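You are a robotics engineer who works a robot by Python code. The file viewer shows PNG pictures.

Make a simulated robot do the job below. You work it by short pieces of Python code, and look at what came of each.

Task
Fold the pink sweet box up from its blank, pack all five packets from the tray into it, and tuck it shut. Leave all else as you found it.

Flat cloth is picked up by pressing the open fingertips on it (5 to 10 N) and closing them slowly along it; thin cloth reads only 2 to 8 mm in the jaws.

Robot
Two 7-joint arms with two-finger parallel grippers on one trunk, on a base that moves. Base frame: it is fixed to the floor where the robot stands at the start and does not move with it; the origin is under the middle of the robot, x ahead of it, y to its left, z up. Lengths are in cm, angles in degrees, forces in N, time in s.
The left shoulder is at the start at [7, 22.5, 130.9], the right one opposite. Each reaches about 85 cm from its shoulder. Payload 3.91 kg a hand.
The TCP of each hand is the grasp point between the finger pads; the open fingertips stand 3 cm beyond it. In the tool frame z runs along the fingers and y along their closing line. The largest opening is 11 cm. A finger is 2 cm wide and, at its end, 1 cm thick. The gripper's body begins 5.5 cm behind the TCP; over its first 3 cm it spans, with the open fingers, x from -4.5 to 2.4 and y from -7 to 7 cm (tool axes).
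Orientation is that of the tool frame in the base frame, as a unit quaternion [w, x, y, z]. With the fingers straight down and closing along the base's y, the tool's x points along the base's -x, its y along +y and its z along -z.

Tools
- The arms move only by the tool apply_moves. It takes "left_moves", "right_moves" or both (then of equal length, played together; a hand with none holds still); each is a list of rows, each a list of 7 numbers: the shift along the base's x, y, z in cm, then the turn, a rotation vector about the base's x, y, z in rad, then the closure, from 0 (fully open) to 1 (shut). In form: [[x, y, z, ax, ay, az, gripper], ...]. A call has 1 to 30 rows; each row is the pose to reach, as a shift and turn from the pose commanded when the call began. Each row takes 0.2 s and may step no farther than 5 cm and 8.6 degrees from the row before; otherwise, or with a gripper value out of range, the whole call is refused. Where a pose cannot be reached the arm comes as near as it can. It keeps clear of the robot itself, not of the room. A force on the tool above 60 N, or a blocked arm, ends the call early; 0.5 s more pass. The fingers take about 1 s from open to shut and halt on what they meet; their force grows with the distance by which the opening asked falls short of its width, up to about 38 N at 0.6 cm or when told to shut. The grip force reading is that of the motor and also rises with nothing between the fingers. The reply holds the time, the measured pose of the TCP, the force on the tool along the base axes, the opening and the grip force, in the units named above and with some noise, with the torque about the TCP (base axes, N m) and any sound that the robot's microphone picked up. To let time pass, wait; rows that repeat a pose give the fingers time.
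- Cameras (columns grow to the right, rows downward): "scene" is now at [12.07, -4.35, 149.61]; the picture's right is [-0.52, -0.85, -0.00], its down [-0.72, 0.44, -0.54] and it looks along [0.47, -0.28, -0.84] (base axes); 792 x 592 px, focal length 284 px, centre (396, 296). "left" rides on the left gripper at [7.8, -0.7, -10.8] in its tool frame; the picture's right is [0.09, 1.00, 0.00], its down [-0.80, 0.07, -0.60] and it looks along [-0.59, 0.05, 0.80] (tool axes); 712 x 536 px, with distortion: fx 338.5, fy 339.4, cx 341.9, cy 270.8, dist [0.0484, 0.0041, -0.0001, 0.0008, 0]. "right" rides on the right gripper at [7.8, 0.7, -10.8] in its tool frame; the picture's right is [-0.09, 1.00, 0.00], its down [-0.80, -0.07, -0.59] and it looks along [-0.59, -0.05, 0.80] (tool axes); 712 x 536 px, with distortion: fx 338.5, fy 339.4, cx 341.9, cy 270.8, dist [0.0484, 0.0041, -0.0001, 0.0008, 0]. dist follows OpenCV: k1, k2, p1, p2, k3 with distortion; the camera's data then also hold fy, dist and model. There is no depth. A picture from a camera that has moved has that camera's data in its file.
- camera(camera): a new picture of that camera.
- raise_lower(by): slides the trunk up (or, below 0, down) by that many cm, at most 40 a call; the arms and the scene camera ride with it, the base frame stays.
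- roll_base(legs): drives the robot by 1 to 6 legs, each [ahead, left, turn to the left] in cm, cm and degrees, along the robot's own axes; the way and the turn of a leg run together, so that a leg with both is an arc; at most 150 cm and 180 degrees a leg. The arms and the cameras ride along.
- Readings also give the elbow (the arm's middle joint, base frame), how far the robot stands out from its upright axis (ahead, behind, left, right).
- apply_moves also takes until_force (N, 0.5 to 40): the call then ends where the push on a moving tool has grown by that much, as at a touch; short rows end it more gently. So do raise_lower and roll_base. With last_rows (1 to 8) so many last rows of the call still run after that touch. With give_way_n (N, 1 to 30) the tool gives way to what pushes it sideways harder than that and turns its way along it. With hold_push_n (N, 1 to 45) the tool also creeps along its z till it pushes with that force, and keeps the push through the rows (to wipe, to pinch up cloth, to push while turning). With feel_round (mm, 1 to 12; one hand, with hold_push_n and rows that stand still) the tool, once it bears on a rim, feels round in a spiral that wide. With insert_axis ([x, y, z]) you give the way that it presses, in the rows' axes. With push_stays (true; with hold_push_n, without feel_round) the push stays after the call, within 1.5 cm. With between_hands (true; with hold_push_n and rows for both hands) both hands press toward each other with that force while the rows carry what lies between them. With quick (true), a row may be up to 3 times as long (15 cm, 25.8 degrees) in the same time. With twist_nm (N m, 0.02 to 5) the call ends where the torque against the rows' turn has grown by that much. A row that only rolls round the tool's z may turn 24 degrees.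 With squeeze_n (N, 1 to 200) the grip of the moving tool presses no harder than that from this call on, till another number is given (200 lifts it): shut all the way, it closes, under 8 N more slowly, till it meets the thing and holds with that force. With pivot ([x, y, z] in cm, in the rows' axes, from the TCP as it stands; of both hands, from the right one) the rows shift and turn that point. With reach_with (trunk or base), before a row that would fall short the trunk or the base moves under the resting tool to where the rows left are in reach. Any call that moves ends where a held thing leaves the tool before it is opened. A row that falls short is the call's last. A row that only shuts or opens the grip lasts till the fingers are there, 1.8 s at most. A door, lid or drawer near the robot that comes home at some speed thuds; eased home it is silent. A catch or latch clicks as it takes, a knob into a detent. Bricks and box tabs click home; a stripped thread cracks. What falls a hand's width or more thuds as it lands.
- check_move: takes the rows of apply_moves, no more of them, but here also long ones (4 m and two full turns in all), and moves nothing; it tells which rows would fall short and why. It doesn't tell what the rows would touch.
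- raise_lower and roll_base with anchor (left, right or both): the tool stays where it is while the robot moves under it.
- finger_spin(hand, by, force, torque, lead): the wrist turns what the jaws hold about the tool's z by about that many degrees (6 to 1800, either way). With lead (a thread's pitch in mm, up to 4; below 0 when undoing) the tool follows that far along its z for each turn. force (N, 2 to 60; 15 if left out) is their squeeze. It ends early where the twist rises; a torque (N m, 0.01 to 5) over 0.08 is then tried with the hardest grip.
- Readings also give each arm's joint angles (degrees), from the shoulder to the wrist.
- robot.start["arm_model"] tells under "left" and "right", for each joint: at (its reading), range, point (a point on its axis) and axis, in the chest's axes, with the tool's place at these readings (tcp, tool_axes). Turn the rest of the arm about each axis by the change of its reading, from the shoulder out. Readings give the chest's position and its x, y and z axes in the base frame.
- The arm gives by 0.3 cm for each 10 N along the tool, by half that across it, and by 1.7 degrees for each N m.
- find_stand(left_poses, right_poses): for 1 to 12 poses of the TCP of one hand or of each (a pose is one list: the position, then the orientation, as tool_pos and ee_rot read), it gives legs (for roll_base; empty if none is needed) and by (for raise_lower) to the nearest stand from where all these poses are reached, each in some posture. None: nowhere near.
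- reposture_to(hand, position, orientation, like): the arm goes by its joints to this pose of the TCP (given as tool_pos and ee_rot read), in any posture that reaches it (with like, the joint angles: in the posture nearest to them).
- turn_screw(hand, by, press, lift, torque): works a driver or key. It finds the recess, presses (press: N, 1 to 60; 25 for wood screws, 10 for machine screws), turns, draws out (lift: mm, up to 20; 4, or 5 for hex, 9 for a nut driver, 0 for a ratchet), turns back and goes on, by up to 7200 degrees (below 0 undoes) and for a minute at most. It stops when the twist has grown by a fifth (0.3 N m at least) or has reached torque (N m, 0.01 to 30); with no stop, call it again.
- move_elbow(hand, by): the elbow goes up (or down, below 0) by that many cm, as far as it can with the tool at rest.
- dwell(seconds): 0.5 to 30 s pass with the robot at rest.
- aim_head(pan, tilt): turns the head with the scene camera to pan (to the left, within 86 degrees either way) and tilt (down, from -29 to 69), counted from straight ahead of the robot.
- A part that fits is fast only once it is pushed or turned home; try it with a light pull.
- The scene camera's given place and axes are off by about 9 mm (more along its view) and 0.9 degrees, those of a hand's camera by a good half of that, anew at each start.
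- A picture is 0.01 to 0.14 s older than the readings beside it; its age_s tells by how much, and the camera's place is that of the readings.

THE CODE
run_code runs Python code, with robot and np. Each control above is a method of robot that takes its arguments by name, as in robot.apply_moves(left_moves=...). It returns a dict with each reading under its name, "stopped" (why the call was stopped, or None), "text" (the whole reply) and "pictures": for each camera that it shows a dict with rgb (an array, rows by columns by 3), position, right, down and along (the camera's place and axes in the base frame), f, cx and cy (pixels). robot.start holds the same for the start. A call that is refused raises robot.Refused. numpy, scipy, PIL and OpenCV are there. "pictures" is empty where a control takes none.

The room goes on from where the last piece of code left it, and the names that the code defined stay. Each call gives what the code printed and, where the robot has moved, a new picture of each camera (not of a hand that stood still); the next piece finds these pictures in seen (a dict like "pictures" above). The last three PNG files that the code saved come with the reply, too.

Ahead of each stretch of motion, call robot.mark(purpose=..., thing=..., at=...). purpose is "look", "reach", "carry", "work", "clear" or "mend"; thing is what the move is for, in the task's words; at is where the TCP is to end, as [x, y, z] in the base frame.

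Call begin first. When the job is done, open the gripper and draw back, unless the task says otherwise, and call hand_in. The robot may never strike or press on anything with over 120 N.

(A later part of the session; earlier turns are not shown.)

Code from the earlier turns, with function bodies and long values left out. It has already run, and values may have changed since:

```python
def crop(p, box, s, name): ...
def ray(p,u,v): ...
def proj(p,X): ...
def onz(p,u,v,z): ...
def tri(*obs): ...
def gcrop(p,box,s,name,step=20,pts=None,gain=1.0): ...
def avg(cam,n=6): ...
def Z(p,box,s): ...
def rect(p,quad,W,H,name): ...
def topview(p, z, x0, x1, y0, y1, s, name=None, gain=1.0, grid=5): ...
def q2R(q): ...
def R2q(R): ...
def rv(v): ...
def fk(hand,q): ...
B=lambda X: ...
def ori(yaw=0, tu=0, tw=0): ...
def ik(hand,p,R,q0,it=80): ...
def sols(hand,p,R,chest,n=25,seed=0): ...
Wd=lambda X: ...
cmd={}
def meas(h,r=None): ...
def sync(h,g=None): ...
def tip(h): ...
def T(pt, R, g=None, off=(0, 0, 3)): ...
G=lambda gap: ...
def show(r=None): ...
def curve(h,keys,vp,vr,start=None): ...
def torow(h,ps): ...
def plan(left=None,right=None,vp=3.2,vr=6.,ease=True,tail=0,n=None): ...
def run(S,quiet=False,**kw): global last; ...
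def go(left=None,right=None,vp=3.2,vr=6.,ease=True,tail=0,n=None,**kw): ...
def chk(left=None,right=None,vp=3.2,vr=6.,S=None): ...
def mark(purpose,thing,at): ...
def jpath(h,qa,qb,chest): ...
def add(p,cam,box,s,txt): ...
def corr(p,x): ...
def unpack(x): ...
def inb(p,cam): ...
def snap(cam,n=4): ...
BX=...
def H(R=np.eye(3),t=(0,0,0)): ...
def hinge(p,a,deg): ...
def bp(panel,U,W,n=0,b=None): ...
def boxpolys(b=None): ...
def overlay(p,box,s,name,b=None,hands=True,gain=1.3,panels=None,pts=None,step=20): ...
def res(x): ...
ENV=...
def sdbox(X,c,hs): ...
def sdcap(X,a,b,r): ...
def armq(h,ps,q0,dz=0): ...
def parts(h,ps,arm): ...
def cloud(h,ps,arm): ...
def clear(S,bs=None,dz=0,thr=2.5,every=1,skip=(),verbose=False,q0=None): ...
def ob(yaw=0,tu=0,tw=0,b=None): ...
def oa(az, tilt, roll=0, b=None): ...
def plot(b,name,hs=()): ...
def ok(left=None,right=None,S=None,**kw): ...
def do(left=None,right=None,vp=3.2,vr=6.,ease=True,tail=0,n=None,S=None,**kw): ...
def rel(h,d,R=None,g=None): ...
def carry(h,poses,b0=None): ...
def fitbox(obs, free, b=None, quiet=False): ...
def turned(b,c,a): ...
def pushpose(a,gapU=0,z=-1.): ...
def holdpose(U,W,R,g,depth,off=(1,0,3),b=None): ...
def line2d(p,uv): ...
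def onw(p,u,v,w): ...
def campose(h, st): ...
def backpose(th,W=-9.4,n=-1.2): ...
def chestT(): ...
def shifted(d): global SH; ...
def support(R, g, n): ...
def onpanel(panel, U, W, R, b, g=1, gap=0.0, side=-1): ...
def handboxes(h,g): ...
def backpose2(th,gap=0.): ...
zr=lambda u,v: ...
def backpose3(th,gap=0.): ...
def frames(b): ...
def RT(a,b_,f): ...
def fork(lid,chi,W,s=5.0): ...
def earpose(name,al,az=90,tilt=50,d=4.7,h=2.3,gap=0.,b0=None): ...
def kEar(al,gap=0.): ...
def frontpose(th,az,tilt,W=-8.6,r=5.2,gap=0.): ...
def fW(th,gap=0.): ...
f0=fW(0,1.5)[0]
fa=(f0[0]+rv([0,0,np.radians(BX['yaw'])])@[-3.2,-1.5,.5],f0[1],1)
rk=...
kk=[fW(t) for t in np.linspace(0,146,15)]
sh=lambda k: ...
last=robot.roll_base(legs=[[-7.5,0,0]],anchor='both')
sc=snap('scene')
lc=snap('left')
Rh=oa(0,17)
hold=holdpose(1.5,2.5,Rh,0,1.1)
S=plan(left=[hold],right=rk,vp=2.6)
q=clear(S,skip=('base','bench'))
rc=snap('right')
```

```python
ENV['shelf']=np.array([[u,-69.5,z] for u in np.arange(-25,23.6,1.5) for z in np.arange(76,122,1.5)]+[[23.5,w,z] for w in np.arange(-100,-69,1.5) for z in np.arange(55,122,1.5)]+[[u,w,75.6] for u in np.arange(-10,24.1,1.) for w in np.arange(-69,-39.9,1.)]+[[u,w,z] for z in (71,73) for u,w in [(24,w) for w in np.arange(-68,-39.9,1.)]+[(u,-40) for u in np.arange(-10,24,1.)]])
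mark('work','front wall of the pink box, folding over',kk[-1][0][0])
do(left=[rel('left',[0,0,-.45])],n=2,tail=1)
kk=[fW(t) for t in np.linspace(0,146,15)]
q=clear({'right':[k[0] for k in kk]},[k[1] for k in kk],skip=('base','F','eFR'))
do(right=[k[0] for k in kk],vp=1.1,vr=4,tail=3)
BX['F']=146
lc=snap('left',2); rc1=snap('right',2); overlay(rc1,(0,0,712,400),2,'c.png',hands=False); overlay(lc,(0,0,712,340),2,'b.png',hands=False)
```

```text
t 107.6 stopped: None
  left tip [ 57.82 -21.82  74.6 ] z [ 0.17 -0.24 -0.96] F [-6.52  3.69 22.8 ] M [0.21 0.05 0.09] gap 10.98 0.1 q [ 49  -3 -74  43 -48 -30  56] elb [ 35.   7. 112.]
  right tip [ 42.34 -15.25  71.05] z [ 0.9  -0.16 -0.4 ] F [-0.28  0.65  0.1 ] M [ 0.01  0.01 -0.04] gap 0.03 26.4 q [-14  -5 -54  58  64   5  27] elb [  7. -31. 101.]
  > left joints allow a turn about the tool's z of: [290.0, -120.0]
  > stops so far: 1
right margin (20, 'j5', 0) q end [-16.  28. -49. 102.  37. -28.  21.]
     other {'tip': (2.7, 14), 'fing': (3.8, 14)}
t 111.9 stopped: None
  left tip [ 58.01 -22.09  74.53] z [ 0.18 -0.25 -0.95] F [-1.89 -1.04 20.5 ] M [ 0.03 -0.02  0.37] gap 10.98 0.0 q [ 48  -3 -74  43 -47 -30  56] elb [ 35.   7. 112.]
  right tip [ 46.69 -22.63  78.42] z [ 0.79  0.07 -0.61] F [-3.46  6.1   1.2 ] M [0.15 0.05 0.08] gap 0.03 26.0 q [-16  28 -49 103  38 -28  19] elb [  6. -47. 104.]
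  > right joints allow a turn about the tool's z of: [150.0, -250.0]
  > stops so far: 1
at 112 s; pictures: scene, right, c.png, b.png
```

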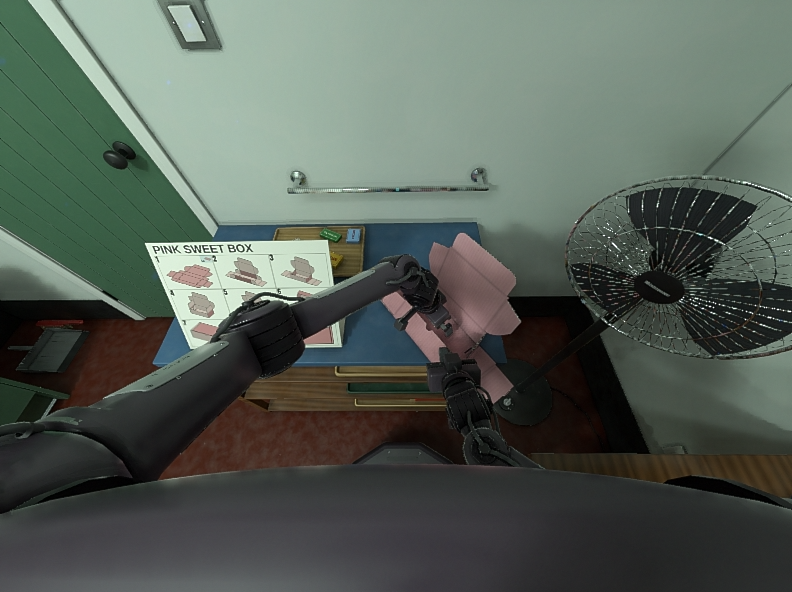

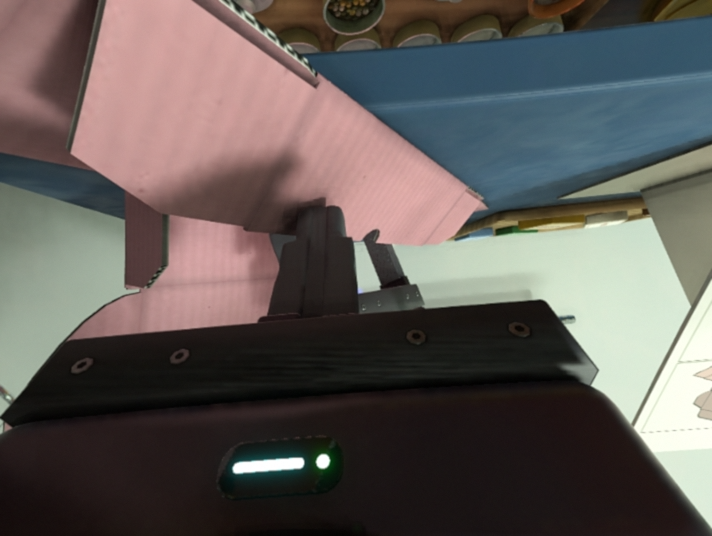

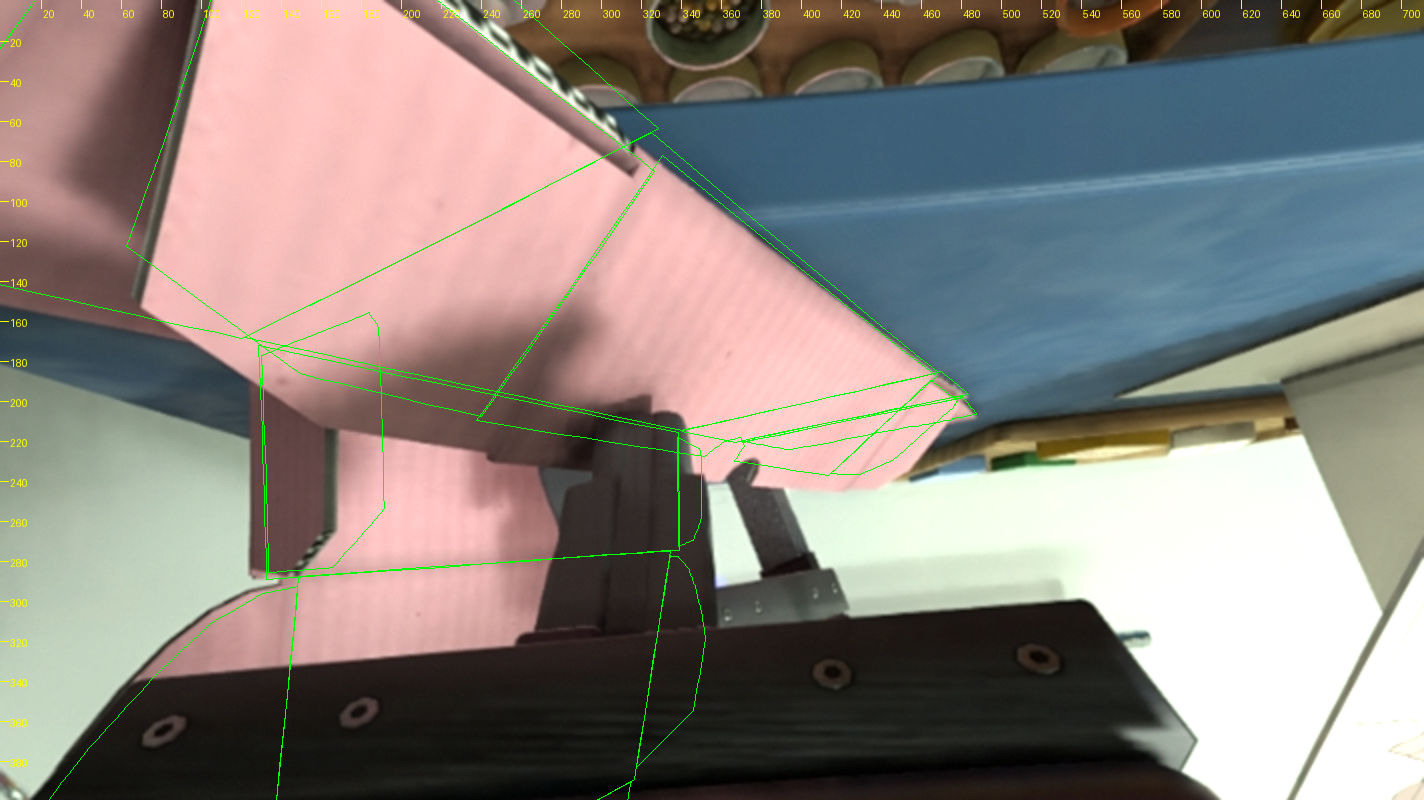

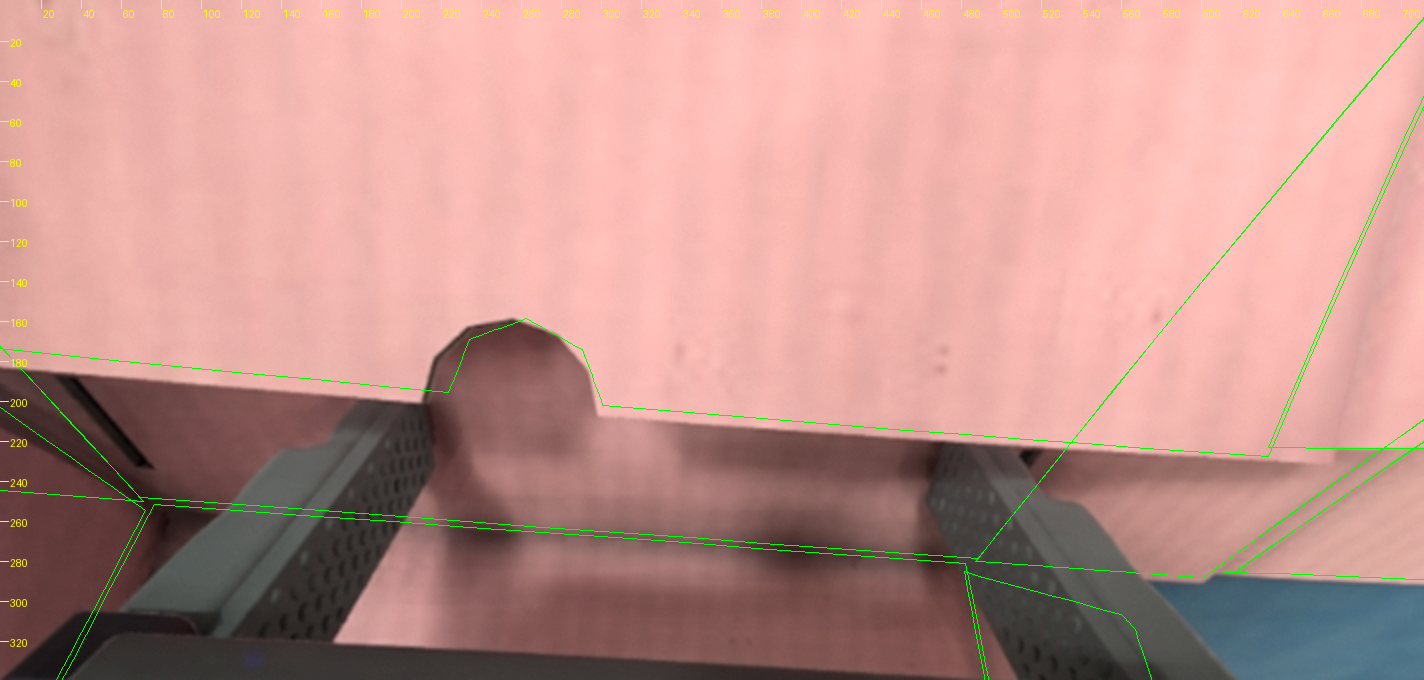

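```python
sc=snap('scene'); r=Z(rc1,(0,0),2); y=Z(lc,(0,0),2)
o=[(*r(632,350*.5),'F',-6.85,-10.55),(*r(141,306),'eFR',-11.18,-16.8),(*r(322,427),'eFR',-12.55,-14.3),(*r(489,459),'F',-12.92,-10.55),(*r(251,576),'K',12.9,-10.55),(*r(333,530),'eKR',11.18,-16.8),(*r(300,573),'eKR',12.55,-14.3),
(*y(424,403),'F',-12.92,-1.05),(*y(598,415),'F',-12.92,1.05),(*y(1333,462),'F',-12.92,10.55),(*y(146,466),'base',4.85,-10.2),(*y(1203,583),'oL',6.79,17.2)]
b=fitbox(o,['u','w','yaw','F','eFR','eKR','K'],dict(BX,F=135))
overlay(sc,(330,200,600,440),4.5,'a.png',b=b,hands=False); overlay(rc1,(0,0,712,400),2,'c.png',b=b,hands=False)
```

```text
{'u': 54.43, 'w': -21.49, 'yaw': -54.43, 'F': 135.79, 'eFR': -2.99, 'eKR': 76.33, 'K': 80.09} res [ 1.8 -2.  -0.   0.9 -2.3 -0.6  0.2 -1.3  2.7 -0.1  0.2 -0.1 -0.4  3.2  0.5  3.4 -1.9  4.   0.6  5.  -3.9 -1.4  2.2 -1.3]
at 112 s; pictures: a.png, c.png
```

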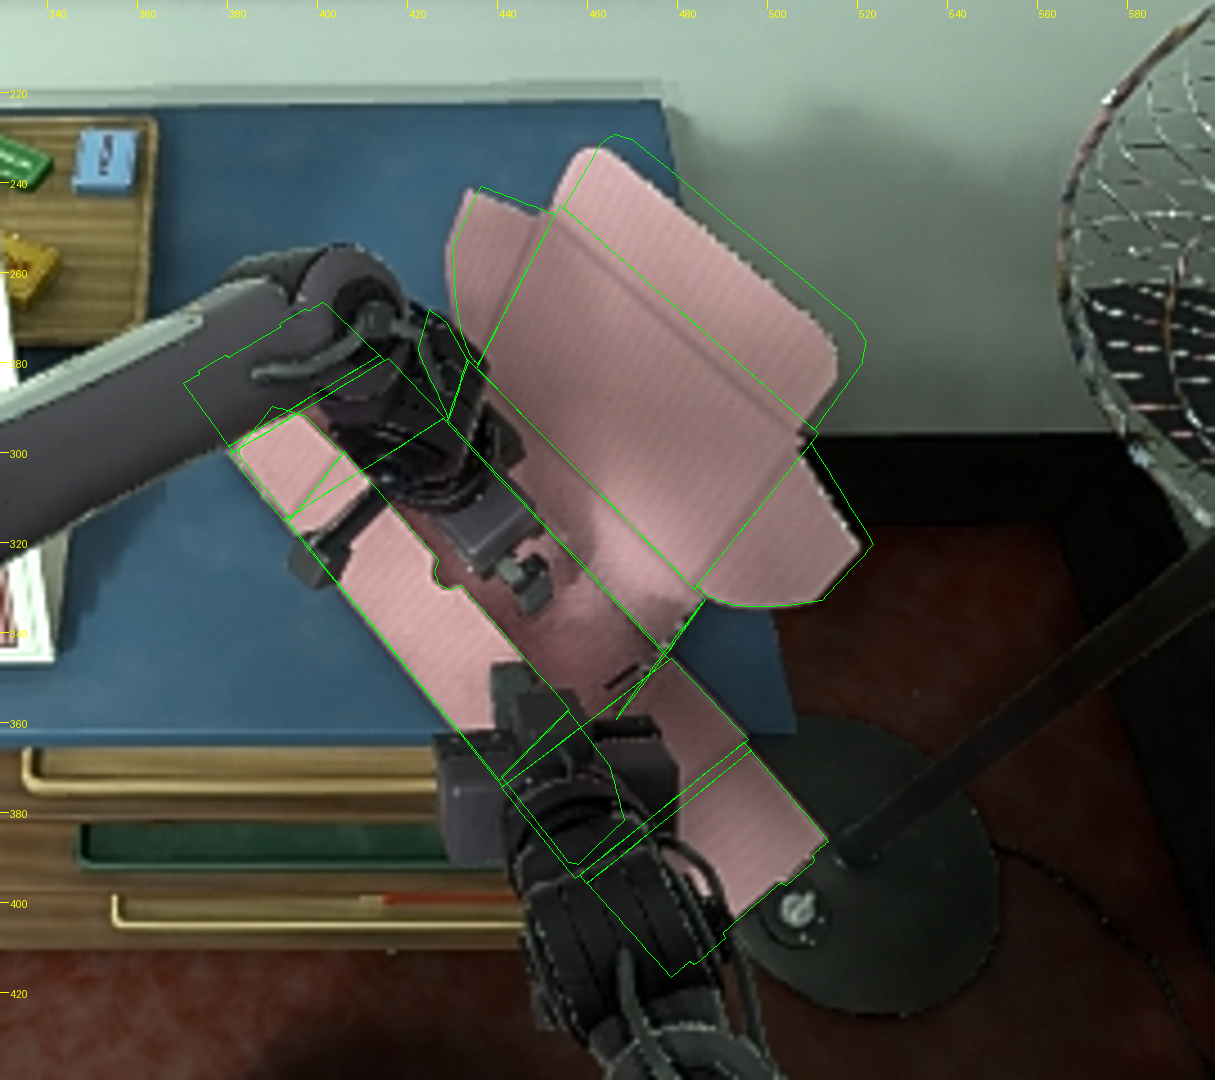

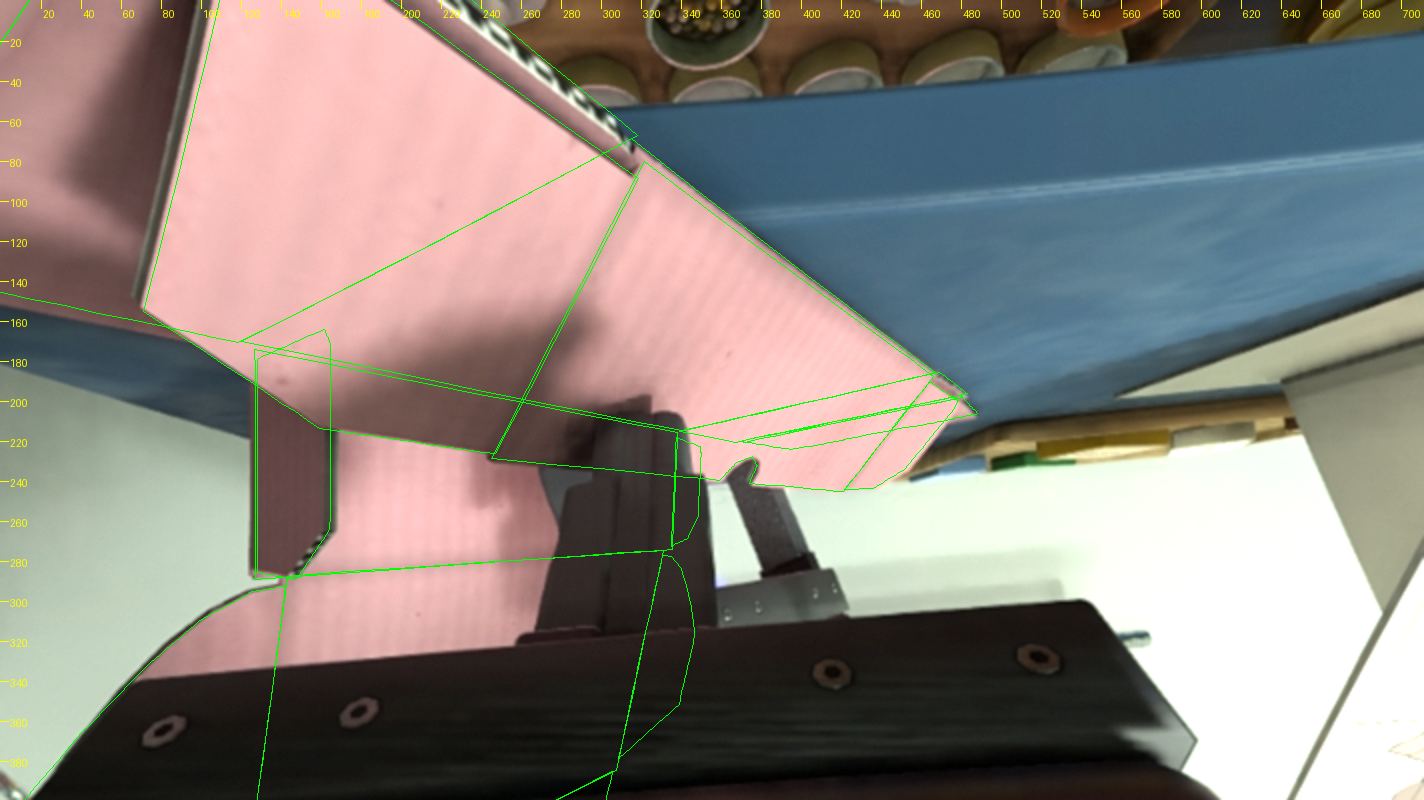

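```python
print(cmd['right'][0],meas('right')[0],cmd['left'][0],meas('left')[0])
BX.update(u=b['u'],w=b['w'],yaw=b['yaw'],eKR=77)
d=rv([0,0,np.radians(BX['yaw'])])@[.15,0,-1.05]
do(right=[rel('right',d)],n=4,tail=3)
rc1=snap('right',2); lc=snap('left',2); BX['F']=146; overlay(rc1,(0,0,712,400),2,'c.png',hands=False)
```

```text
[ 44.42 -23.3   79.93] [ 44.33 -22.85  80.26] [ 57.26 -21.17  75.91] [ 57.48 -21.35  77.39]
t 113.4 stopped: None
  left tip [ 58.01 -22.09  74.53] z [ 0.18 -0.25 -0.95] F [-0.59 -0.48 18.9 ] M [ 0.01 -0.01  0.38] gap 10.98 0.1 q [ 49  -3 -74  43 -47 -30  56] elb [ 35.   7. 111.]
  right tip [ 46.97 -23.08  77.86] z [ 0.8   0.07 -0.6 ] F [-3.79  0.19 12.2 ] M [-0.12 -0.15 -0.01] gap 0.03 26.1 q [-16  27 -49 101  38 -26  20] elb [  6. -47. 104.]
  > right joints allow a turn about the tool's z of: [150.0, -260.0]
  > stops so far: 1
at 114 s; pictures: scene, right, c.png
```

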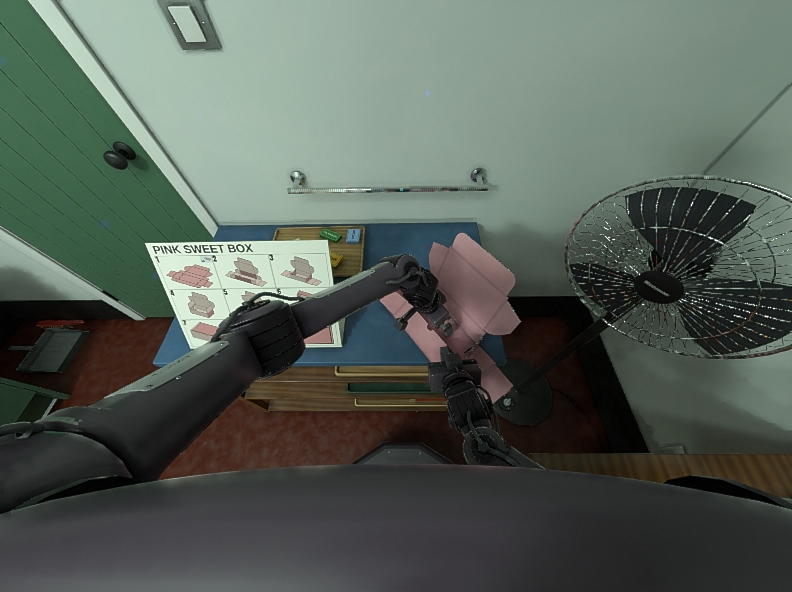

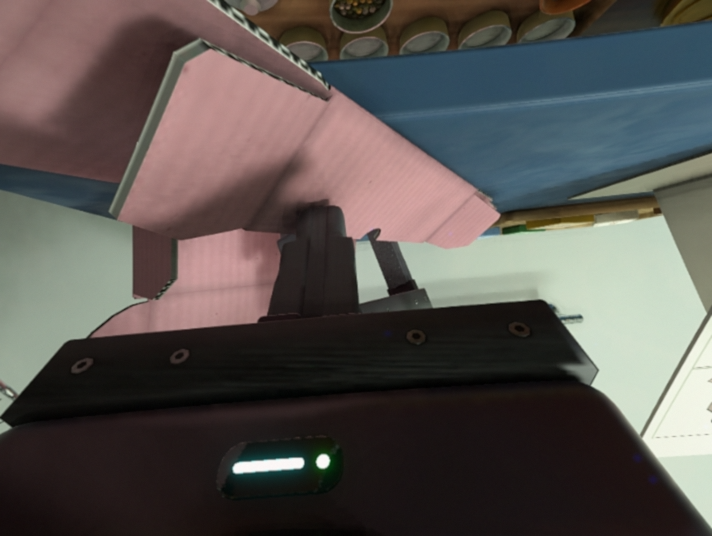

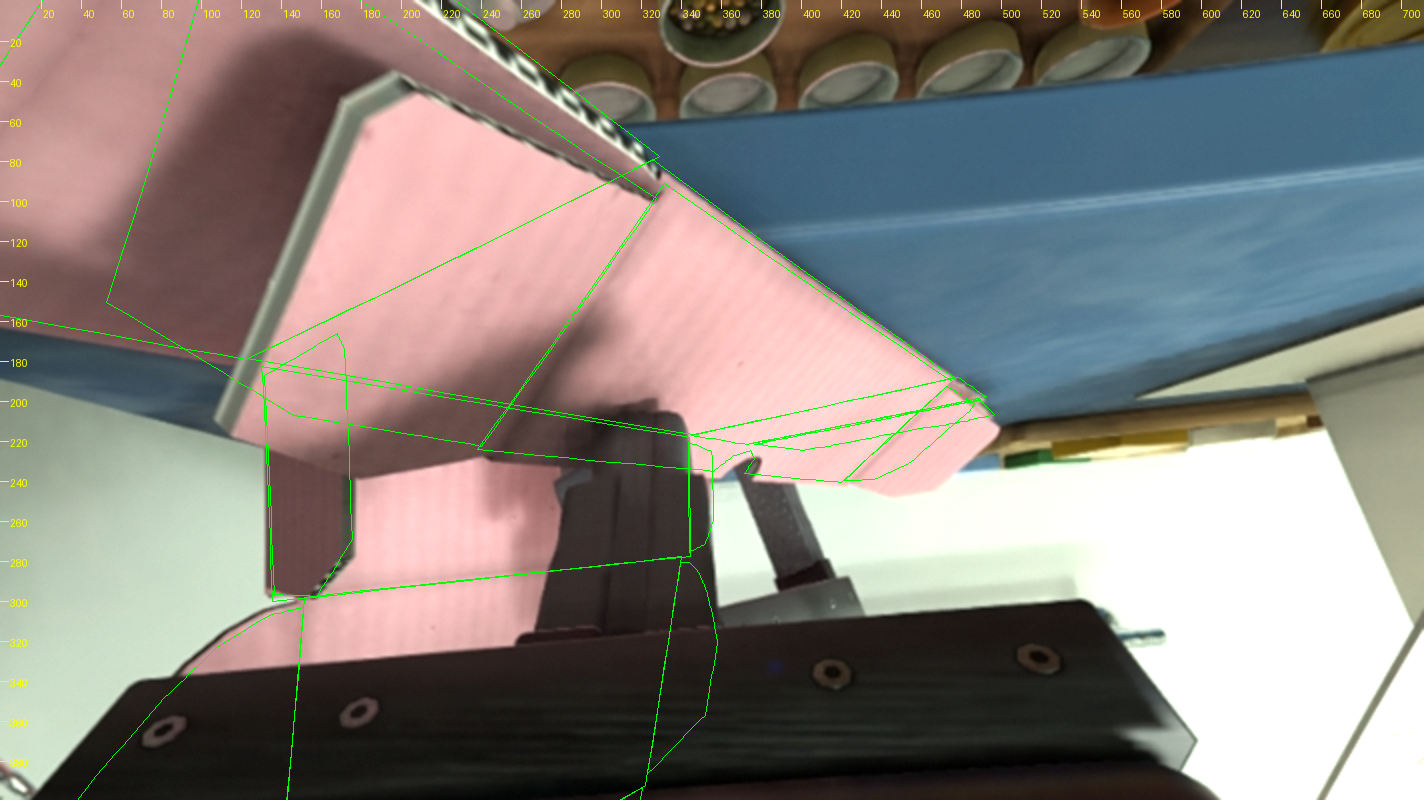

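```python
do(right=[rel('right',[0,0,-.7])],n=3,tail=2)
ks=[fW(t)[0] for t in(140,120,100)]+[fW(78,.8)[0]]
mark('clear','front wall of the pink box',ks[-1][0])
do(right=ks,vp=1.7,vr=4,tail=1)
BX.update(F=85,eFR=-22,eFL=-22)
rc=snap('right'); lc=snap('left'); sc=snap('scene')
overlay(sc,(330,200,600,440),4.5,'a.png',hands=False); overlay(rc,(0,0,712,400),2,'c.png',hands=False); overlay(lc,(0,0,712,340),2,'b.png',hands=False)
```

```text
t 114.9 stopped: None
  left tip [ 58.02 -22.08  74.53] z [ 0.18 -0.25 -0.95] F [ 0.41 -0.72 18.7 ] M [-0.02 -0.04  0.36] gap 10.98 0.1 q [ 49  -3 -74  43 -47 -30  56] elb [ 35.   7. 111.]
  right tip [ 47.03 -23.32  77.52] z [ 0.8   0.07 -0.6 ] F [-2.52 -2.15 16.3 ] M [-0.19 -0.26 -0.04] gap 0.03 26.5 q [-16  27 -49 100  38 -25  20] elb [  6. -47. 104.]
  > right joints allow a turn about the tool's z of: [150.0, -260.0]
  > stops so far: 1
t 116.8 stopped: None
  left tip [ 58.01 -22.08  74.53] z [ 0.18 -0.25 -0.95] F [-0.9  -0.87 20.8 ] M [ 0.05 -0.03  0.36] gap 10.98 0.0 q [ 48  -3 -74  43 -47 -30  56] elb [ 35.   7. 111.]
  right tip [ 43.05 -17.56  79.11] z [ 0.84 -0.02 -0.54] F [ 0.13 -0.48  0.1 ] M [-0.01 -0.    0.04] gap 0.03 25.9 q [-19  16 -57  97  56 -18  11] elb [  4. -41. 103.]
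  > right joints allow a turn about the tool's z of: [140.0, -200.0]
  > stops so far: 1
at 117 s; pictures: scene, right, a.png, c.png, b.png
```

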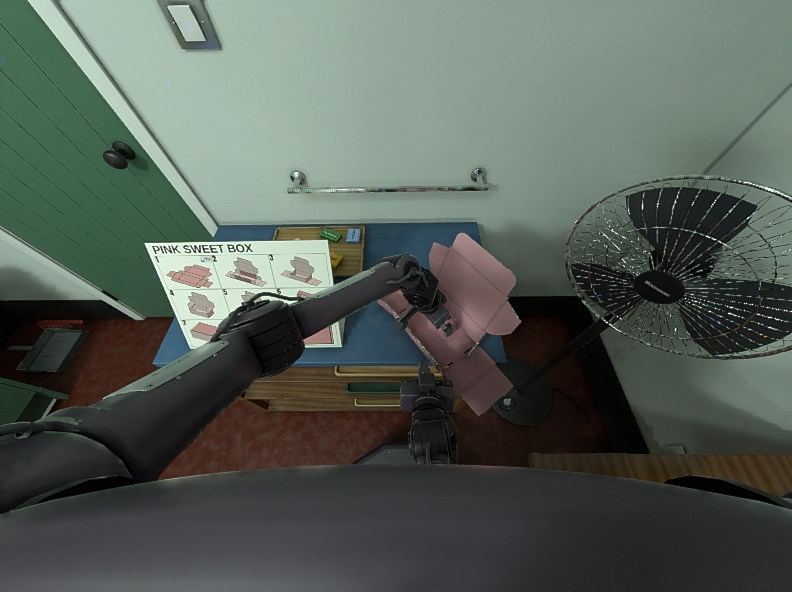

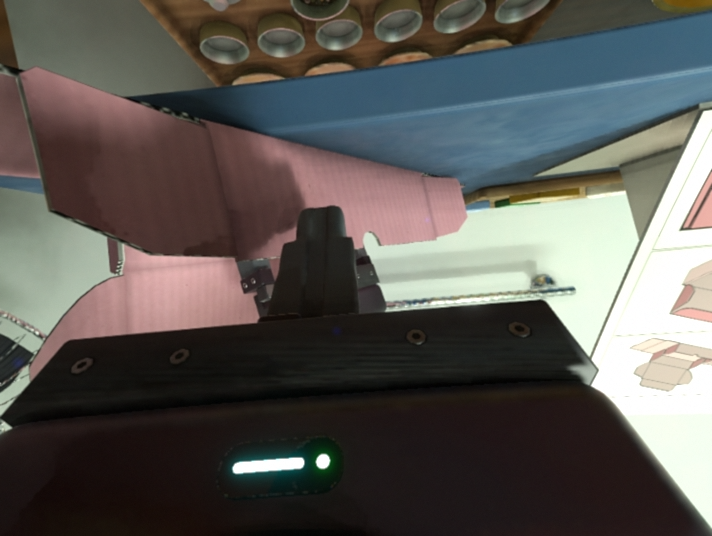

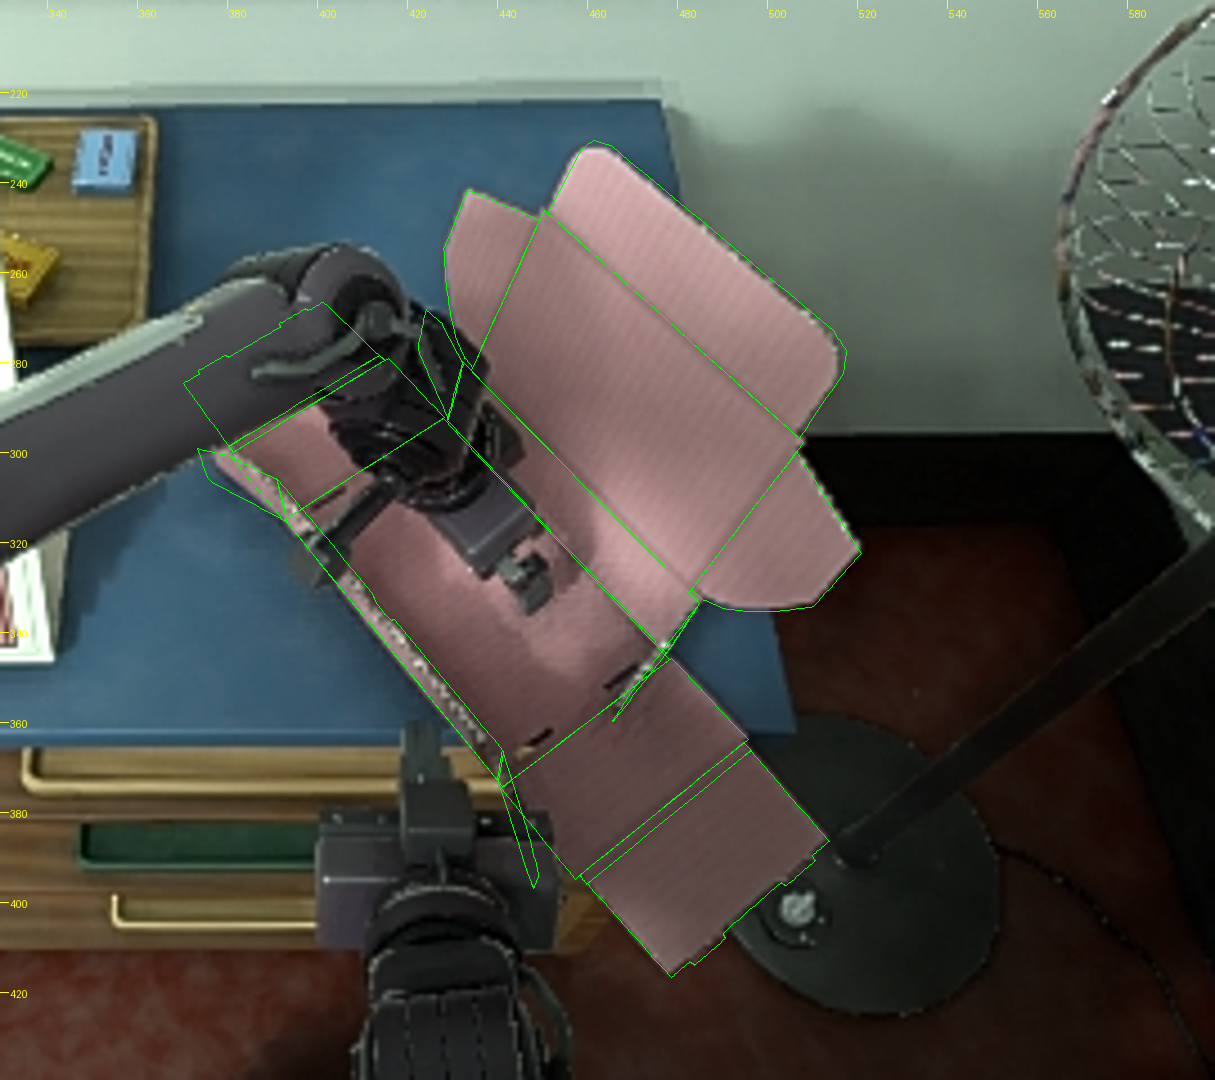

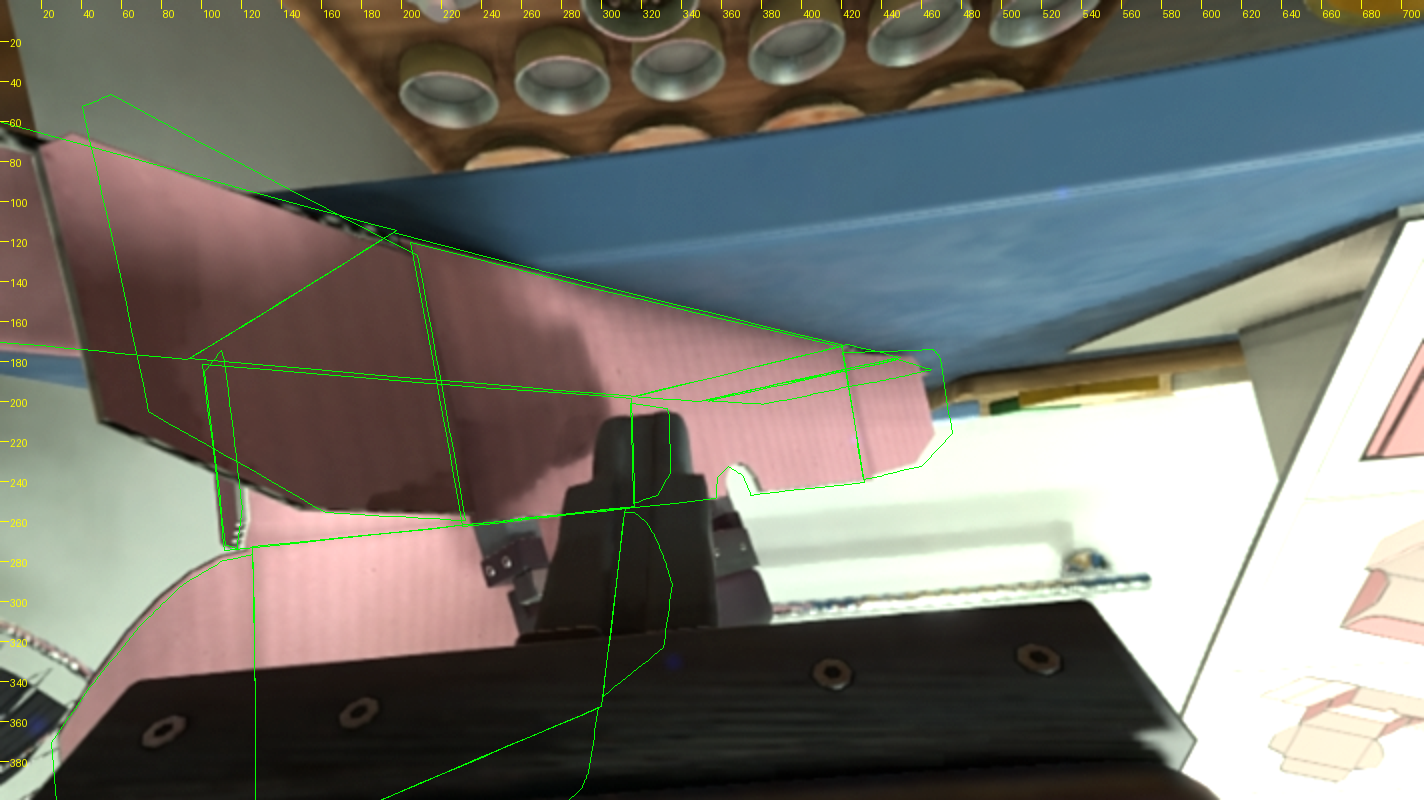

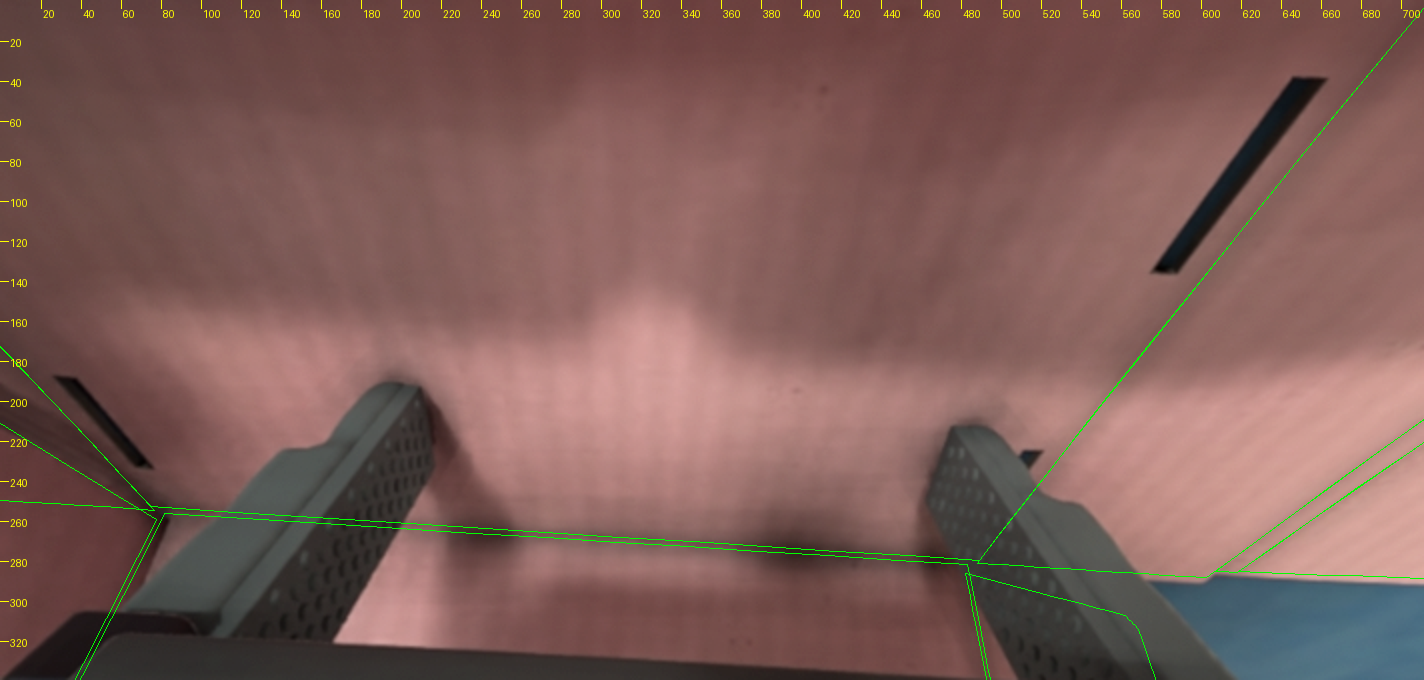

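```python
BX.update(F=81,eFR=-8,eFL=-8)
cmd['left'][0]=cmd['left'][0]+[0,0,0]
def fEar(al,gap=0.): return earpose('eFR',al,az=np.interp(al,[-8,30,90,157],[72,82,92,96]),tilt=np.interp(al,[-8,90,157],[52,48,42]),h=2.1,gap=gap)
e0=fEar(-8,1.2)[0]
rk=[T(bp('base',-10.2,-11,3.8),RT(cmd['right'][1],e0[1],.5),1),e0]
S=plan(right=rk,vp=2.4); q=clear(S,skip=('bench',)); print(ok(S=S))
kk=[fEar(a) for a in np.linspace(-4,157,14)]
clear({'right':[k[0] for k in kk]},[k[1] for k in kk],q0=q,skip=('bench',))
clear({'left':[cmd['left']]*len(kk)},[k[1] for k in kk],skip=('bench','base'))
print(ok(right=rk+[k[0] for k in kk]))
```

```text
right margin (31, 'j5', 0) q end [-23.  39. -57. 105.  38. -16.  21.]
     eFR {'fing': (0.9, 4)}
True
right margin (35, 'j4', 3) q end [  2.  48. -52. 103. -10. -23.  38.]
     eFR {'tip': (0.0, 1), 'fing': (-0.1, 0)}
     eKR {'body': (2.1, 13)}
     other {'tip': (3.0, 12), 'fing': (2.8, 13)}
left margin (17, 'j2', 0) q end [ 48.  -6. -75.  38. -45. -28.  54.]
     eFR {'carr': (2.1, 11), 'body': (2.0, 12)}
True
at 117 s; pictures: scene
```

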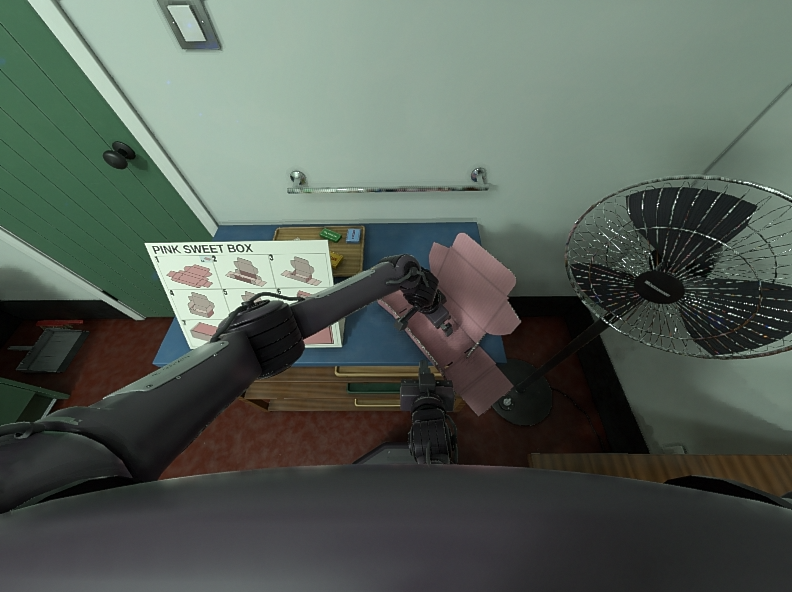

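```python
mark('work','front right ear of the pink box, folding in',kk[-1][0][0])
do(right=rk,vp=2.4,quiet=True); assert not last['stopped']
do(right=[k[0] for k in kk],vp=1.4,vr=5,tail=10)
rc1=robot.camera(camera='right')['pictures']['right']
mark('clear','front right ear of the pink box',fEar(75,.5)[0][0])
do(right=[fEar(a)[0] for a in(135,115,95)]+[fEar(72,1.2)[0]],vp=1.7,vr=5,tail=1)
BX['eFR']=88
rc=snap('right'); overlay(rc,(0,0,712,400),2,'c.png',hands=False)
sc=snap('scene'); overlay(sc,(330,200,600,440),4.5,'a.png',hands=False)
```

```text
t 123.8 stopped: None
  left tip [ 58.02 -22.09  74.53] z [ 0.17 -0.24 -0.95] F [-1.66  0.37 20.4 ] M [0.06 0.02 0.28] gap 10.98 0.0 q [ 49  -3 -74  44 -47 -30  57] elb [ 35.   7. 111.]
  right tip [ 46.76 -22.06  76.85] z [ 0.5   0.44 -0.74] F [-0.12 -1.07 -0.3 ] M [-0.02  0.   -0.01] gap 0.03 26.2 q [  1  48 -52 104 -10 -24  38] elb [ 15. -56. 110.]
  > right joints allow a turn about the tool's z of: [190.0, -250.0]
  > stops so far: 1
t 125.4 stopped: None
  left tip [ 58.02 -22.08  74.53] z [ 0.17 -0.24 -0.95] F [-1.6   0.91 20.1 ] M [0.07 0.03 0.35] gap 10.98 0.1 q [ 49  -3 -74  44 -47 -30  56] elb [ 35.   7. 111.]
  right tip [ 41.29 -26.95  77.25] z [ 0.62  0.42 -0.66] F [ 0.45 -0.5  -0.4 ] M [ 0.01  0.   -0.05] gap 0.03 26.1 q [-14  57 -51 109  12 -14  34] elb [  9. -59. 113.]
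  > right joints allow a turn about the tool's z of: [180.0, -220.0]
  > stops so far: 1
at 125 s; pictures: scene, right, c.png, a.png
```

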